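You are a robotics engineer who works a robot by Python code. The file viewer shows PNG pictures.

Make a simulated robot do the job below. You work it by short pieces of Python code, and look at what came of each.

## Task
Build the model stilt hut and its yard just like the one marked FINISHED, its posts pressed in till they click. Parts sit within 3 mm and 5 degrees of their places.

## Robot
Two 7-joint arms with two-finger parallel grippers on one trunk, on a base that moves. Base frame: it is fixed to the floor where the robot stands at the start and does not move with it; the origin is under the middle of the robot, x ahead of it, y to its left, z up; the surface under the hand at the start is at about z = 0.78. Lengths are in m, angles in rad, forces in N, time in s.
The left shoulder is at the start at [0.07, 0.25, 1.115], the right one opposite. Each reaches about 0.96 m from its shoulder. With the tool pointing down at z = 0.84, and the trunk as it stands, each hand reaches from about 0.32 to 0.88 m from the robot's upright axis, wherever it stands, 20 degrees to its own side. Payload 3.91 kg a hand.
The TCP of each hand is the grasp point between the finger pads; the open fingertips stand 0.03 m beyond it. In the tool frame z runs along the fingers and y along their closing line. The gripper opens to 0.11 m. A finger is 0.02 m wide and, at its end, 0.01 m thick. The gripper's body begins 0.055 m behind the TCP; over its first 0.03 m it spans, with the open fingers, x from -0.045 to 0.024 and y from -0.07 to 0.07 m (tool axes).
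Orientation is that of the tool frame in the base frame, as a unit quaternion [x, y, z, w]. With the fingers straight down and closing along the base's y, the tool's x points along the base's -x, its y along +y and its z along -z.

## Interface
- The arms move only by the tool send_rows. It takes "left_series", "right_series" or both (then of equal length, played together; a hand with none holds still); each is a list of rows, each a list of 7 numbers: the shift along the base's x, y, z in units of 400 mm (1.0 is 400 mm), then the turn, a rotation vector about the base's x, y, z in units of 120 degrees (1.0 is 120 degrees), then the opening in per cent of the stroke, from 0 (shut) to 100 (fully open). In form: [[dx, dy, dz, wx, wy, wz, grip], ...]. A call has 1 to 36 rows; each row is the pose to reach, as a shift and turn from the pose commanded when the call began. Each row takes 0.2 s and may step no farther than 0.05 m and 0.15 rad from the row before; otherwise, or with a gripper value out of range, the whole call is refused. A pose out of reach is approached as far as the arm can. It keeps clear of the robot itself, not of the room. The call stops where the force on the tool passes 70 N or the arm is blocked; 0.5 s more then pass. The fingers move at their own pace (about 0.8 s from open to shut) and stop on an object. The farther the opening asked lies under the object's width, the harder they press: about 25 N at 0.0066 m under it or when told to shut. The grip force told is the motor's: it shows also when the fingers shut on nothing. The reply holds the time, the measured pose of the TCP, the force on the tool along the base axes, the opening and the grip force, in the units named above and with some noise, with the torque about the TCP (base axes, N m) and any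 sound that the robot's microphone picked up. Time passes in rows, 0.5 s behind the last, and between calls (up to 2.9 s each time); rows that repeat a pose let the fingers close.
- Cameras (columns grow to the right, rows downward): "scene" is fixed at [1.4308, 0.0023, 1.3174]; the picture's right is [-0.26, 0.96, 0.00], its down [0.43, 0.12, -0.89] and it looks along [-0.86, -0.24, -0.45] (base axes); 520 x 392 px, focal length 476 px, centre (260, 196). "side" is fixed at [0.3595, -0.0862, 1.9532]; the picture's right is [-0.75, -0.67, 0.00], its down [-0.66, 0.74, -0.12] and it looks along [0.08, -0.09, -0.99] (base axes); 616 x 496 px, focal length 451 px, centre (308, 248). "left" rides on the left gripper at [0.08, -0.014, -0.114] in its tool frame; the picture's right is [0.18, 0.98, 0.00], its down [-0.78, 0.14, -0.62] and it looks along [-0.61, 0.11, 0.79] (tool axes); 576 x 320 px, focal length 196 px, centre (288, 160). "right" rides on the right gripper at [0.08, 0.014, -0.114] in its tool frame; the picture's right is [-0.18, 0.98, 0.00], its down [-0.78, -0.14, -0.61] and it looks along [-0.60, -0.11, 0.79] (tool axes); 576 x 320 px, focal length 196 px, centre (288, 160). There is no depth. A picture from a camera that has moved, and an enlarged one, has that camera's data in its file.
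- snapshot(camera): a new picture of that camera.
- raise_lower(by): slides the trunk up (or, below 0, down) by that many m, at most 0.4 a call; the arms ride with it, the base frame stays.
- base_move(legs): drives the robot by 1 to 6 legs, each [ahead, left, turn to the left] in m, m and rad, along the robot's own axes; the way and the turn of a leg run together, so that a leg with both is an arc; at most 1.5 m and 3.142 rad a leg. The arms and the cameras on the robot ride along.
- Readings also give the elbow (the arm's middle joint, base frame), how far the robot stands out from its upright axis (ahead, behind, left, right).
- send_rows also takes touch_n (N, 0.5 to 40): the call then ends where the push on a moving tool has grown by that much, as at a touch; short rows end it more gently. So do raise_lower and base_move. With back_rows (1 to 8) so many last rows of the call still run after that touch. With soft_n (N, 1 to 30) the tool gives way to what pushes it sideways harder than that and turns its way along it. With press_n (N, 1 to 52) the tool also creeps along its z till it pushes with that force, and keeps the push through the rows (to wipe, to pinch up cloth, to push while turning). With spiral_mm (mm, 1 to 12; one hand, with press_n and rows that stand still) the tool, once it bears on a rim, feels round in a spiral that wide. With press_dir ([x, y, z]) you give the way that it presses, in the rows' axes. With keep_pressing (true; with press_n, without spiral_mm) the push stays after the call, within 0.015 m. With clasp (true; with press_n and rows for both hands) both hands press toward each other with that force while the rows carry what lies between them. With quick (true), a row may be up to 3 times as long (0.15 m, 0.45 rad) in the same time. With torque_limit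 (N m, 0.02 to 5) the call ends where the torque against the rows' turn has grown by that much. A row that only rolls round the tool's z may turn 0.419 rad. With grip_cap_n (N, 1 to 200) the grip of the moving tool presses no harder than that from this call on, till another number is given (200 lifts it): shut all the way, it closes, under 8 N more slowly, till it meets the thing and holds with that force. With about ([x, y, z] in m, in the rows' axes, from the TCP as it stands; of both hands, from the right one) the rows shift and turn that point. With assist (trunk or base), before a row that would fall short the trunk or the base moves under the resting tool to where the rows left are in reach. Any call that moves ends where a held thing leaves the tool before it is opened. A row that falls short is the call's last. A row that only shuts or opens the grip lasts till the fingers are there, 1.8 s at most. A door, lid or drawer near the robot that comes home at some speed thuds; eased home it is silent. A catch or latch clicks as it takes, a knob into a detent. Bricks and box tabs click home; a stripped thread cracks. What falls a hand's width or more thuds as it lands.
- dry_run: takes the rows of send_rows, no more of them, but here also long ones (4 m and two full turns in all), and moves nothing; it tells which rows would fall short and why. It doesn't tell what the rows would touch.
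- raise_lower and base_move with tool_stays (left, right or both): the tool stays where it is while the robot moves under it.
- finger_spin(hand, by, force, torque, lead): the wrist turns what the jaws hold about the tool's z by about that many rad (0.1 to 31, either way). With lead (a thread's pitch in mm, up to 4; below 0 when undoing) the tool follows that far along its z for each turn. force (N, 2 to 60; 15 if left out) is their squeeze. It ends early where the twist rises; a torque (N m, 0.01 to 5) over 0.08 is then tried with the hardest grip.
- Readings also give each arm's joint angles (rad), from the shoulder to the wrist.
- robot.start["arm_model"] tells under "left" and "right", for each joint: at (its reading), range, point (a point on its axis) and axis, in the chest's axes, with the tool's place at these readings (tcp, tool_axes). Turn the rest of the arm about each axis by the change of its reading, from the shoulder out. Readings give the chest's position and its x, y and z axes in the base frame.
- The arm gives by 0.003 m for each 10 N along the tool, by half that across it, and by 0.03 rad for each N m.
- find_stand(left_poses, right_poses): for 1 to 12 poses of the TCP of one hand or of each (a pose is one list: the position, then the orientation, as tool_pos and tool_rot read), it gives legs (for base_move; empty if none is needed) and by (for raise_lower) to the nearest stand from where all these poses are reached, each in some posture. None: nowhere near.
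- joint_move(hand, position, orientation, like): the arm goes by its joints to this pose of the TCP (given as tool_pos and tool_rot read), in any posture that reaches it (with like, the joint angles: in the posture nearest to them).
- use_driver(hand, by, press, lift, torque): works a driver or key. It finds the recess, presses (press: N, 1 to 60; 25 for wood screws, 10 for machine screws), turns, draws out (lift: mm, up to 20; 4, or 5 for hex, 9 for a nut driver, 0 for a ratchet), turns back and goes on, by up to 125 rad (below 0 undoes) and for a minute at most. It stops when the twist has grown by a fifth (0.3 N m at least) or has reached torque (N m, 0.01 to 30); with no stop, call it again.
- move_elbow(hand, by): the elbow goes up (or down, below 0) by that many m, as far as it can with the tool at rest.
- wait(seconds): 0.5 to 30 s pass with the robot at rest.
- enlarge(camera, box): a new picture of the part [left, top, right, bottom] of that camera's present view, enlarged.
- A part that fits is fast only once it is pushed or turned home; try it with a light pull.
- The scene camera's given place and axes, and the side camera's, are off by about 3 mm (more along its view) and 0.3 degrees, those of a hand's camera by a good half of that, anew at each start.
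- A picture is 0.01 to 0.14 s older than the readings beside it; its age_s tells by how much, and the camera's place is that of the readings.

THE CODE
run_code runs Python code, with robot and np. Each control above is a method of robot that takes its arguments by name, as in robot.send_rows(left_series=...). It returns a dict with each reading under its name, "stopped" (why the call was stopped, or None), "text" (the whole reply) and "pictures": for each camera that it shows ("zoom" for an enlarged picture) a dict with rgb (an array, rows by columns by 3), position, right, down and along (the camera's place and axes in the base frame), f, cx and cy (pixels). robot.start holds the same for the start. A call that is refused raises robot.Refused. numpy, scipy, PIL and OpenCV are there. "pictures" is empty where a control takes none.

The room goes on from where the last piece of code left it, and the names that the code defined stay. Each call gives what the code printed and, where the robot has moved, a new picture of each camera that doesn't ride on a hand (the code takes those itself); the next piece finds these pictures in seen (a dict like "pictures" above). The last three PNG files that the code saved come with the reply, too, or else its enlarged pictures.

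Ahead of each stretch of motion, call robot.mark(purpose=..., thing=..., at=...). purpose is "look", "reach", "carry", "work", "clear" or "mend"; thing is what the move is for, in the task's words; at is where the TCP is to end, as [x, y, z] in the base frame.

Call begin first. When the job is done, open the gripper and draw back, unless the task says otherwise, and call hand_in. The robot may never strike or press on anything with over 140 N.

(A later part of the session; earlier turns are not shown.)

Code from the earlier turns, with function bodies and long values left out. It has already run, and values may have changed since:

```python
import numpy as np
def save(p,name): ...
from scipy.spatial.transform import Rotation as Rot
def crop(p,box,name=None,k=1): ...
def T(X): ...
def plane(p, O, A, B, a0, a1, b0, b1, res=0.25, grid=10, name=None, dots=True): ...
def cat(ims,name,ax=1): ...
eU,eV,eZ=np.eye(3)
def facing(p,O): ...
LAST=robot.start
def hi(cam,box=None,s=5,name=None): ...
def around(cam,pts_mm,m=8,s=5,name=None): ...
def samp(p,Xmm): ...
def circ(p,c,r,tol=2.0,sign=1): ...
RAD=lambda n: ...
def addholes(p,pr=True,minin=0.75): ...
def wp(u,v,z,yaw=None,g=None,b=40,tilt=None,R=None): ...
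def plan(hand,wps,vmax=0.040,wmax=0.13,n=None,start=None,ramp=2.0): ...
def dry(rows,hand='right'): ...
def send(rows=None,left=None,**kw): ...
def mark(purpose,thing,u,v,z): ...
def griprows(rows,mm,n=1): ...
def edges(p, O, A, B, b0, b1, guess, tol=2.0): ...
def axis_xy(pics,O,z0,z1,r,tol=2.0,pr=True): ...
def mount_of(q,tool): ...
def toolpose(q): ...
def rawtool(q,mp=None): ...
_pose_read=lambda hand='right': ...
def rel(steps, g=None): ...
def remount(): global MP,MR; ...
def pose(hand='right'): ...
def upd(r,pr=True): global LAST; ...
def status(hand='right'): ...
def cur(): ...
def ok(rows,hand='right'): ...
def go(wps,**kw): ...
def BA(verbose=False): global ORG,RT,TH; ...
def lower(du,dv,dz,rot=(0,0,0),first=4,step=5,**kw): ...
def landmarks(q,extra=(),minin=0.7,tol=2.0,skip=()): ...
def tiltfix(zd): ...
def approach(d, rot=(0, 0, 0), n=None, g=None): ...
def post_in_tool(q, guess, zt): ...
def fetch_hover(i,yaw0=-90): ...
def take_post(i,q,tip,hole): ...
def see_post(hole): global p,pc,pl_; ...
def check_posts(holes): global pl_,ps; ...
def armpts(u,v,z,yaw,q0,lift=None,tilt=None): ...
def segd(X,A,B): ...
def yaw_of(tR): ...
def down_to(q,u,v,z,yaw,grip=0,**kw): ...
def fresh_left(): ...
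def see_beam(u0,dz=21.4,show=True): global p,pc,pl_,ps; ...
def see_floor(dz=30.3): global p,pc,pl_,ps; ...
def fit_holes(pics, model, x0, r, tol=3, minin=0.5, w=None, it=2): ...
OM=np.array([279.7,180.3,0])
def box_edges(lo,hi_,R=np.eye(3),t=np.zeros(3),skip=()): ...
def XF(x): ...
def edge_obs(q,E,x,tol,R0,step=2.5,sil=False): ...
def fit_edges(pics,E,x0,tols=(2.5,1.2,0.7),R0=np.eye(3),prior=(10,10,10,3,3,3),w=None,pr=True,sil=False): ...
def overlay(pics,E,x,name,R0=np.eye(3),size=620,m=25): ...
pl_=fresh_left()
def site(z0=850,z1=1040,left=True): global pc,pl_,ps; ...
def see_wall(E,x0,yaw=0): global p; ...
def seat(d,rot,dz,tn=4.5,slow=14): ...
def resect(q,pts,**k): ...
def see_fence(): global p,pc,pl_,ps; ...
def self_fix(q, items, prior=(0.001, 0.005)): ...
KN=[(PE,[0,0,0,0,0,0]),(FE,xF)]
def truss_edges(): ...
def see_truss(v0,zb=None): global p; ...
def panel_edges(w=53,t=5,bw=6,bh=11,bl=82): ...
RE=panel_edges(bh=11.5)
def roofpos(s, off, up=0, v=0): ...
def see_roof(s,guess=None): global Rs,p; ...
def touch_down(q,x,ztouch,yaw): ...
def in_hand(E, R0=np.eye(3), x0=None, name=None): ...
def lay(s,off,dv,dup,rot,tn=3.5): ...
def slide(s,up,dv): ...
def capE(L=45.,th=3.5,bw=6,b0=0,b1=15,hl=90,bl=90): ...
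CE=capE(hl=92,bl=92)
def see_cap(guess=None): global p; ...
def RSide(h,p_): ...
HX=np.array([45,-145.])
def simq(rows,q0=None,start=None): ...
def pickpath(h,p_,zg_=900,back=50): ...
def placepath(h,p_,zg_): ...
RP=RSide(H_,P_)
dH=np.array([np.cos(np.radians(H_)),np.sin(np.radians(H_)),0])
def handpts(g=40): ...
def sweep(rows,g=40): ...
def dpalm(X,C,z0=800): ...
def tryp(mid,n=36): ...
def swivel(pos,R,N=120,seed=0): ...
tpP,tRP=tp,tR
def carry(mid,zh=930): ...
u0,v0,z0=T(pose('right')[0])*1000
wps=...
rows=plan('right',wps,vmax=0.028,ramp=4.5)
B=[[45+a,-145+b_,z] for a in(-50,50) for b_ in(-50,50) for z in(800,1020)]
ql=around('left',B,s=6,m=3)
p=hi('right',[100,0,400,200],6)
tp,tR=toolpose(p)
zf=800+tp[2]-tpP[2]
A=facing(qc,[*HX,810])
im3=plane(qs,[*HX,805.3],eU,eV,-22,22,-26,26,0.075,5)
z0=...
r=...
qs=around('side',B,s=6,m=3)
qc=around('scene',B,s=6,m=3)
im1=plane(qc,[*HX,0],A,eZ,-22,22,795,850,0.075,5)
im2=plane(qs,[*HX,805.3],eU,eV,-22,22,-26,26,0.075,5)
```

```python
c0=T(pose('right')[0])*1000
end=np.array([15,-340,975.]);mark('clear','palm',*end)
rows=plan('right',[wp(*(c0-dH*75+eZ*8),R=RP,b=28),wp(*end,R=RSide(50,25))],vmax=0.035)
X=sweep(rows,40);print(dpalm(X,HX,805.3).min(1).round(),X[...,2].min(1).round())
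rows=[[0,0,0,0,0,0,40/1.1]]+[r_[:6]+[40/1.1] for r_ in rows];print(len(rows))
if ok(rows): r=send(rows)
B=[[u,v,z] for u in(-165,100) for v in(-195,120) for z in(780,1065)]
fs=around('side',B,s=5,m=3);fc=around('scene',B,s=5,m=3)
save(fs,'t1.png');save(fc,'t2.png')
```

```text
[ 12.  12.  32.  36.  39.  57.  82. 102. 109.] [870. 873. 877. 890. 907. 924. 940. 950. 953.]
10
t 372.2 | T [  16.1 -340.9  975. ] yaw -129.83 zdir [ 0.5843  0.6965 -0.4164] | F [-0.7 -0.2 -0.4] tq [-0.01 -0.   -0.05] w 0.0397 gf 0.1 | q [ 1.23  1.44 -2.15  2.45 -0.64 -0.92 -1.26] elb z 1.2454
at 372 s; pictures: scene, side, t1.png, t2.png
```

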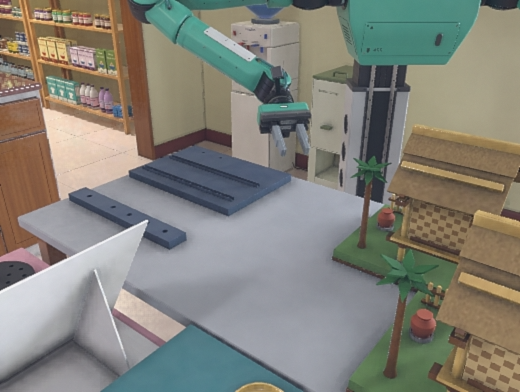

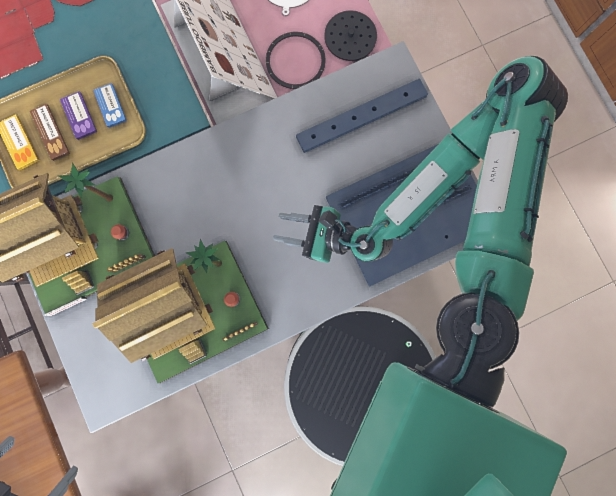

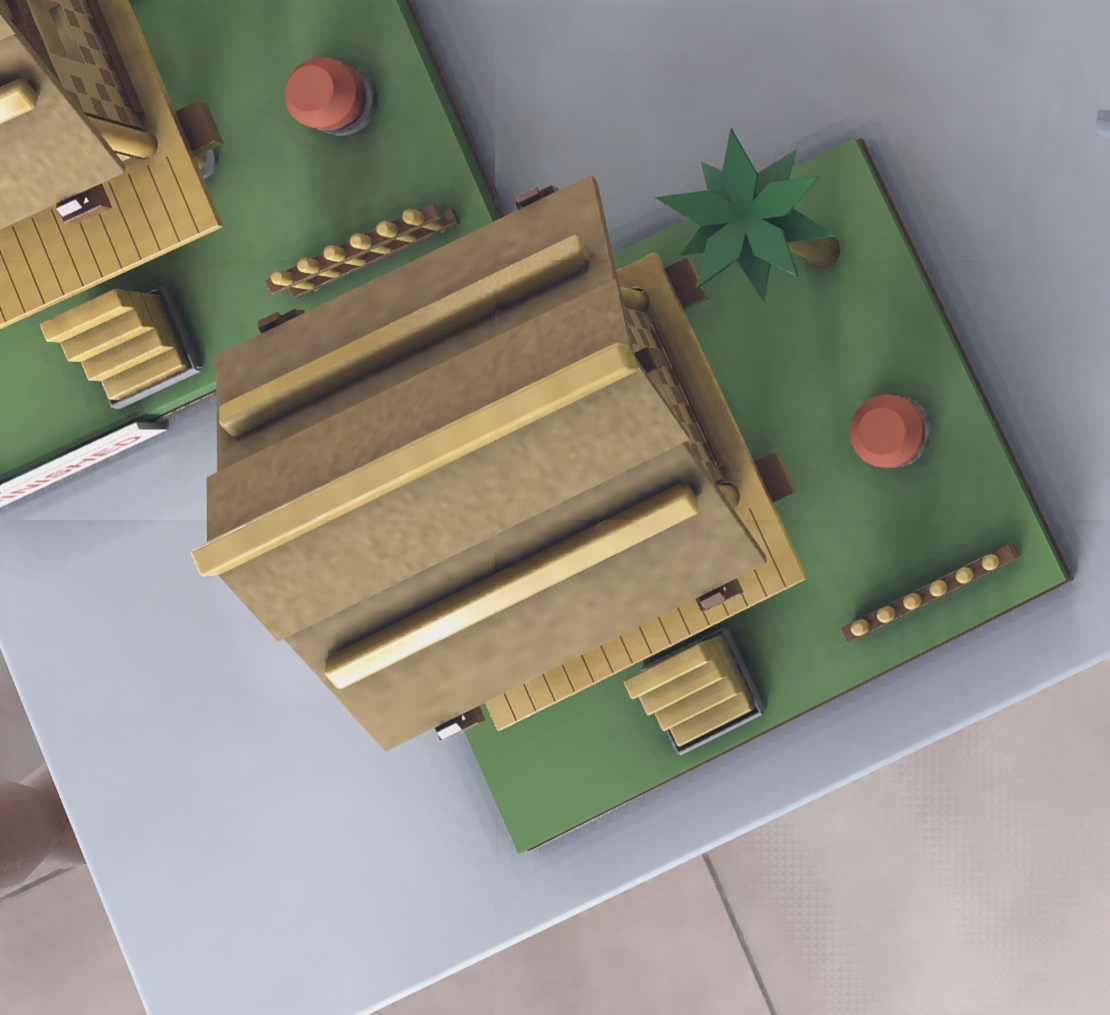

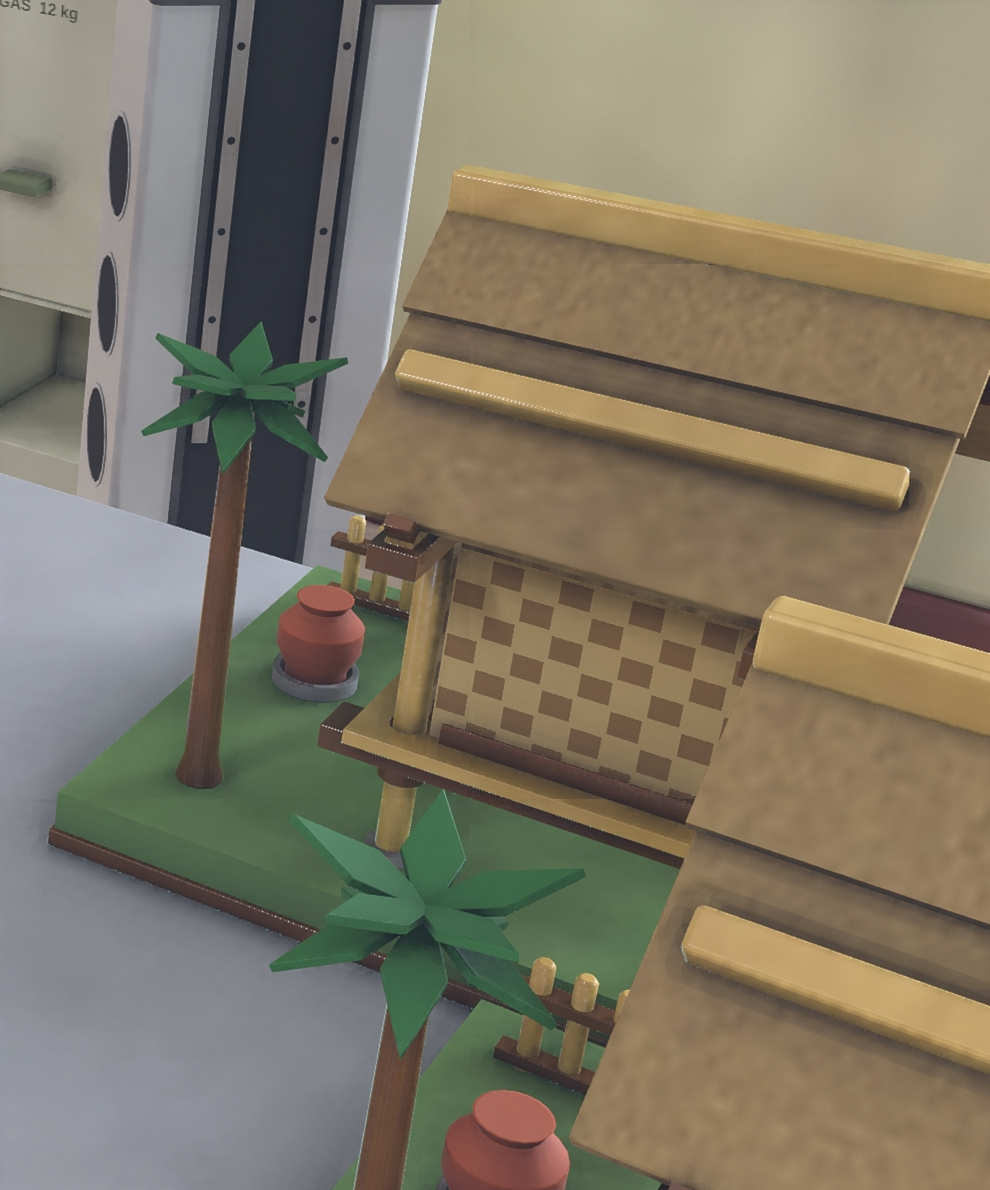

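```python
site(780,1070);self_fix(pl_,KN)
def roofset(pics,O,yaw,name):
    Rz=Rot.from_euler('z',yaw,degrees=True).as_matrix();O=np.array([*O,0.]);out={}
    for nm,E,pos,R0 in[('cap',CE,[0,0,1043.5],np.eye(3)),('front',RE,[-49.5,0,993.9],Rot.from_euler('y',-40,degrees=True).as_matrix()),('back',RE,[49.5,0,993.9],Rot.from_euler('y',40,degrees=True).as_matrix())]:
        x=fit_edges(pics,E,[*(O+Rz@pos),0,0,0],(3,1.5,0.8),Rz@R0,prior=(4,4,4,1,1,1),sil=True,pr=False)
        print(name,nm,(Rz.T@(x[:3]-O)).round(2),x[3:].round(2));out[nm]=(x,E,Rz@R0)
    return out
mine=roofset([fs,fc,pl_],(0,0),0,'mine')
Bm=[[OM[0]+u,OM[1]+v,z] for u in(-165,100) for v in(-195,120) for z in(780,1065)]
ms=around('side',Bm,s=5,m=3);mc=around('scene',Bm,s=5,m=3);ml=around('left',Bm,s=6,m=3);self_fix(ml,KN) if 0 else None
model=roofset([ms,mc],OM[:2],-0.95,'model')
overlay([fs,fc,pl_],CE,mine['cap'][0],'t1',size=560);overlay([ms,mc],CE,model['cap'][0],'t2',model['cap'][2],size=560)
for z0,z1,r_ in[(817,835,6.6),(850,870,6.2),(915,935,5.4)]:
    e=edges(fc,[*HX,0],A,eZ,z0,z1,[-r_,r_],2.5);print('palm',z0,'mid %.2f'%e.mean())
save(hi('left',[0,0,576,320],3),'t3.png')
```

```text
left resect n 1 rms 0.01 d [ 0.16 -0.08 -0.03] [0.057 0.112 0.014] 
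left fix: holes 1 edge pts 188 inl 167 [ 0.65  0.37 -1.05] [ 0.03  0.06 -0.13] 
mine cap [  -0.29   -0.58 1044.68] [-0.05 -1.39 -0.04]
mine front [-49.14   0.58 992.91] [0.29 1.06 0.08]
mine back [ 50.79  -0.75 993.9 ] [-0.01  0.38 -0.11]
model cap [   0.84    0.58 1045.14] [-0.08 -0.44 -0.09]
model front [-49.04   1.71 997.34] [-0.03  0.89 -0.09]
model back [ 51.13   0.64 993.59] [-0.64 -0.72 -0.27]
palm 817 mid -0.22
palm 850 mid -0.35
palm 915 mid -0.37
at 372 s; pictures: t1.png, t2.png, t3.png
```

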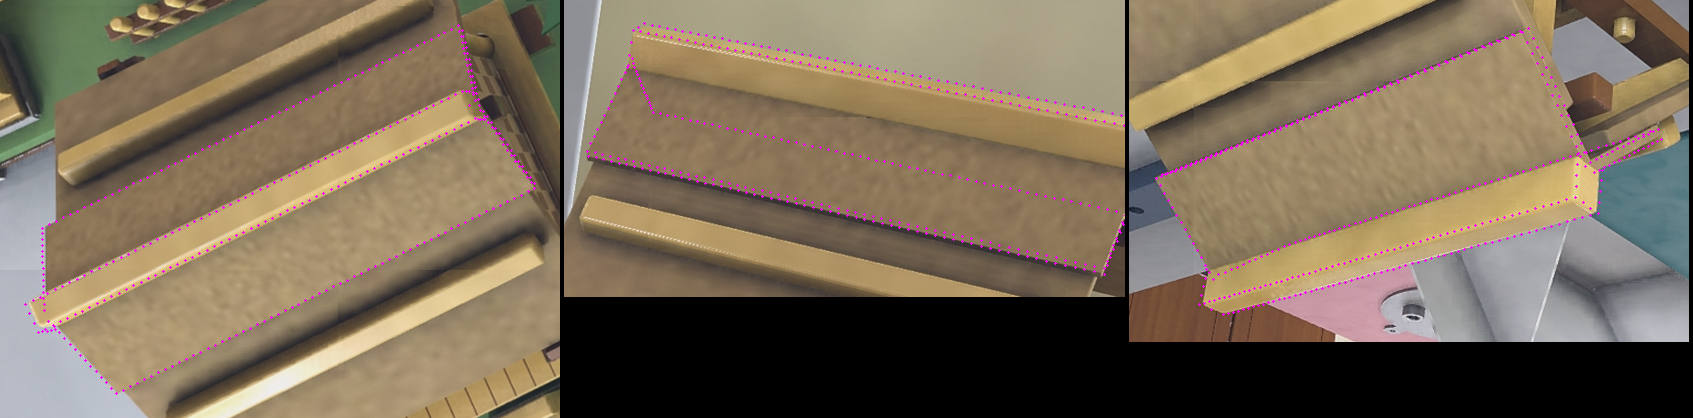

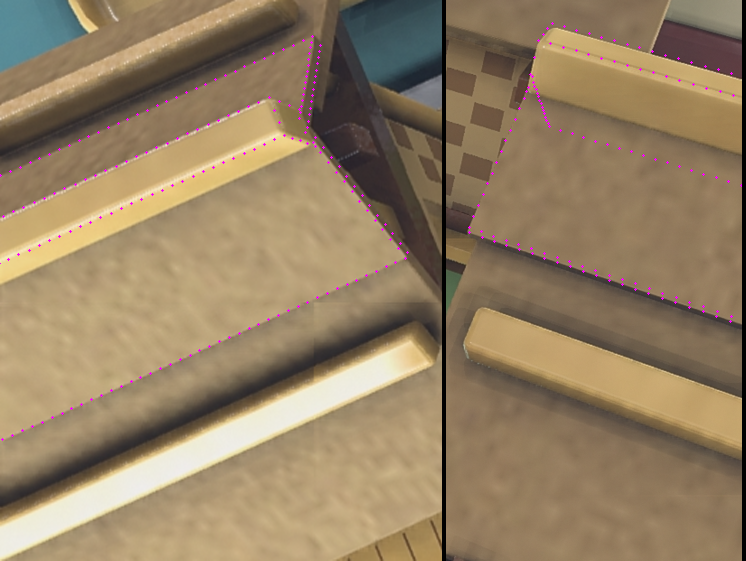

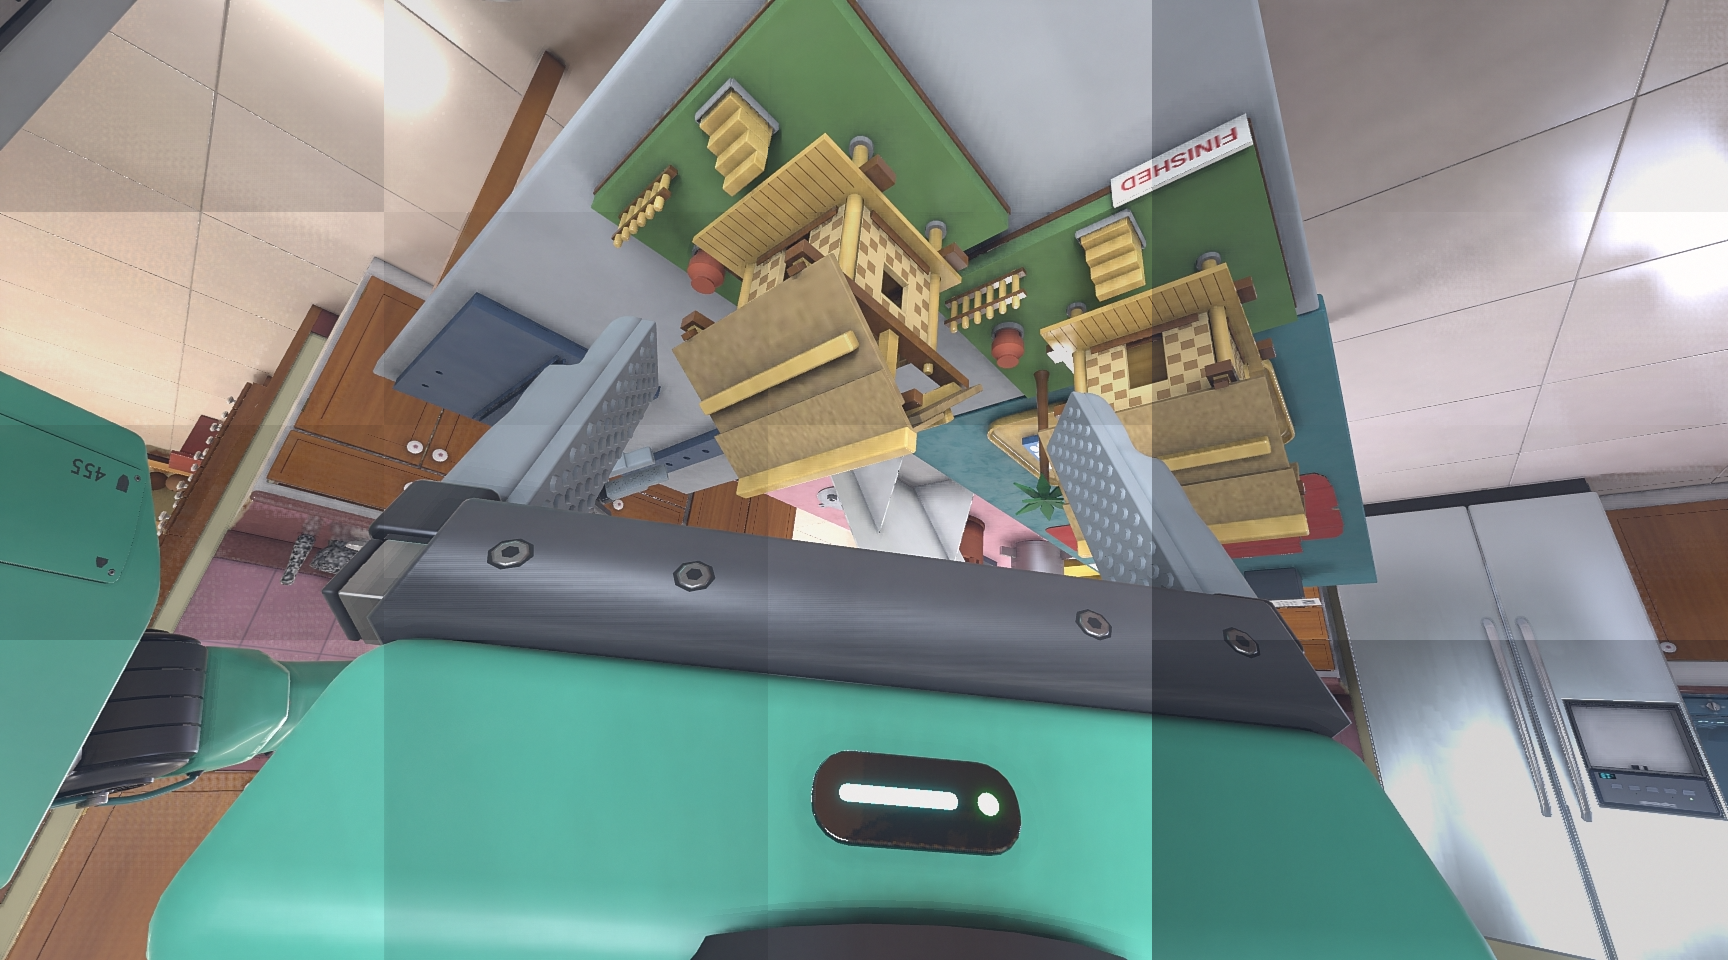

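```python
q=hi('right',[100,0,400,150],5);save(q,'t1.png')
s0=robot.start['pictures'];a=robot.snapshot(camera='side')['pictures']['side']['rgb'];c=robot.snapshot(camera='scene')['pictures']['scene']['rgb']
cat([np.asarray(s0['side']['rgb']),np.asarray(a)],'t2');cat([np.asarray(s0['scene']['rgb']),np.asarray(c)],'t3')
print(LAST['left_width'],LAST['right_width'])
```

```text
0.1099 0.0397
at 372 s; pictures: t1.png, t2.png, t3.png
```

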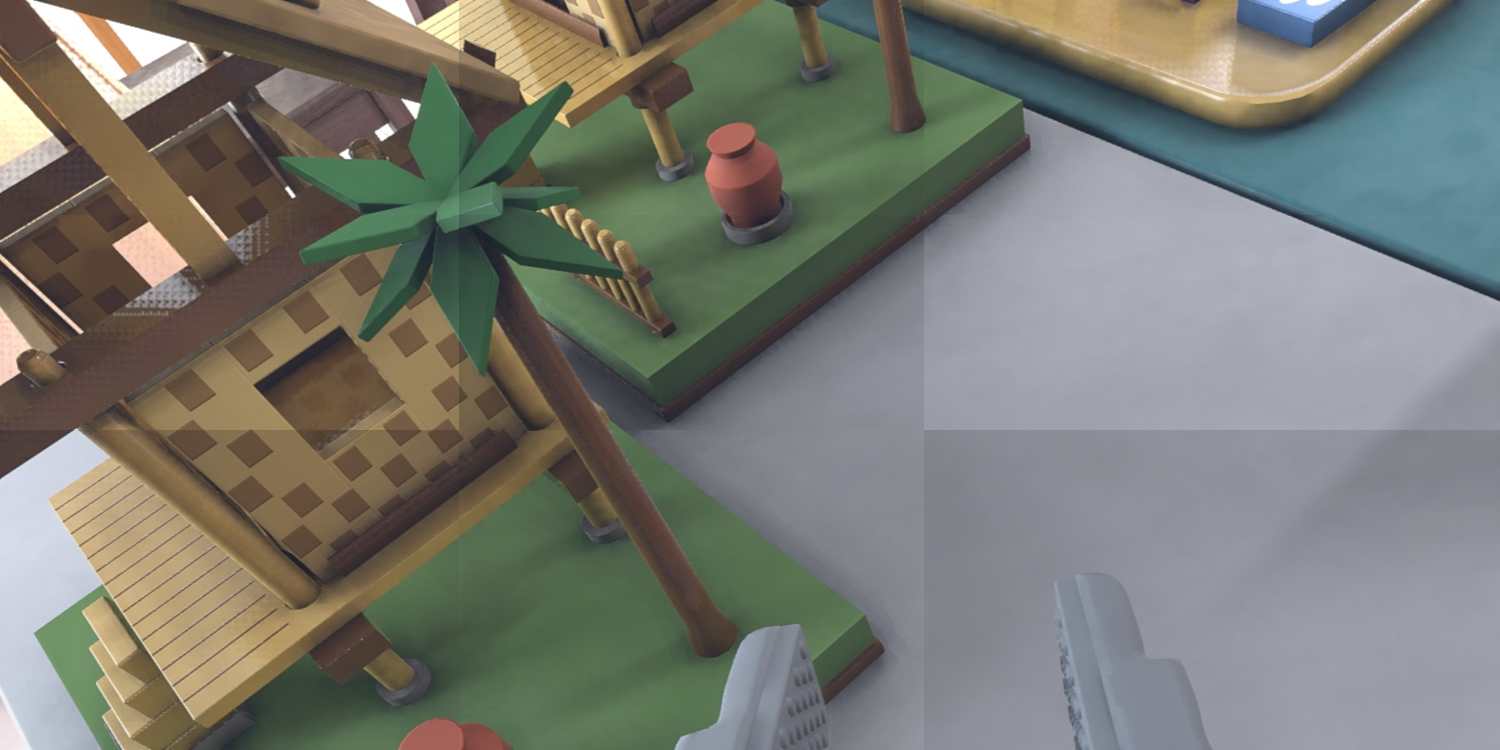

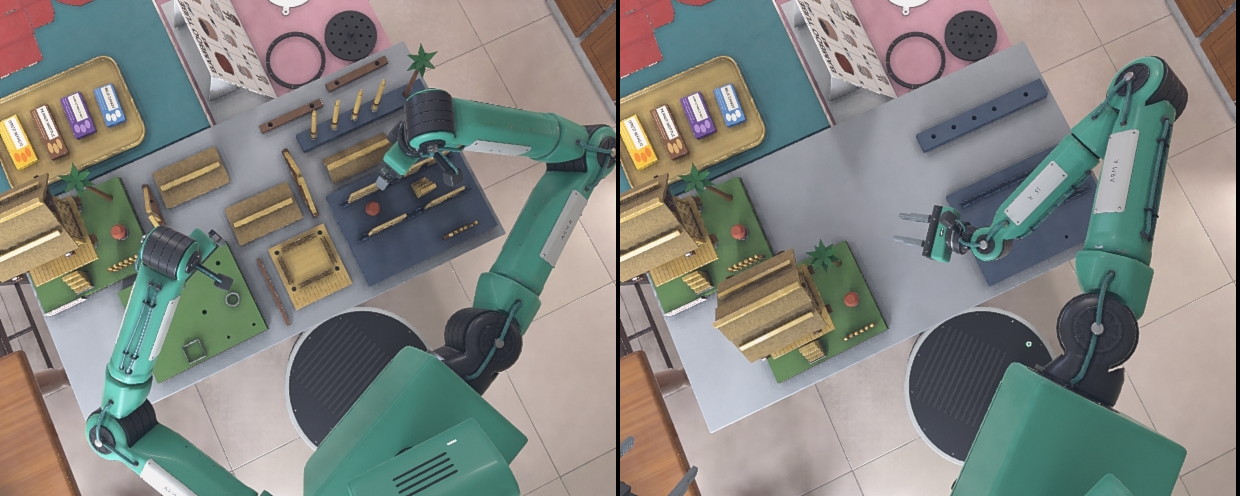

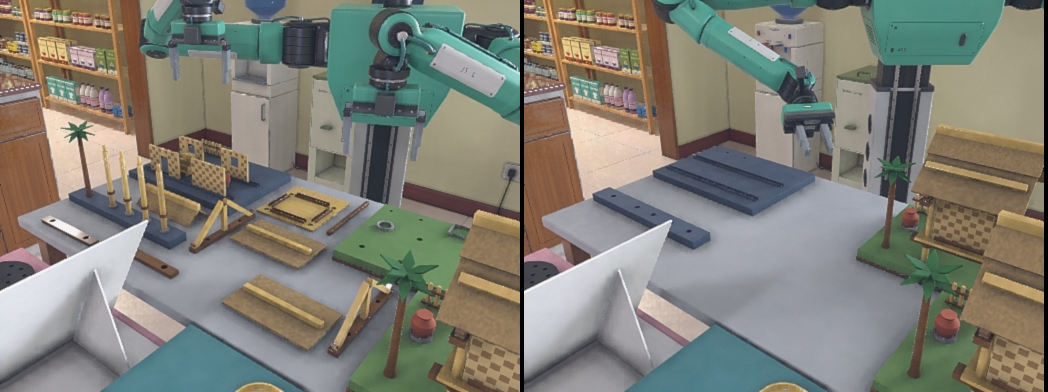

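Request:
hand_in()

```text
Handed in.
```

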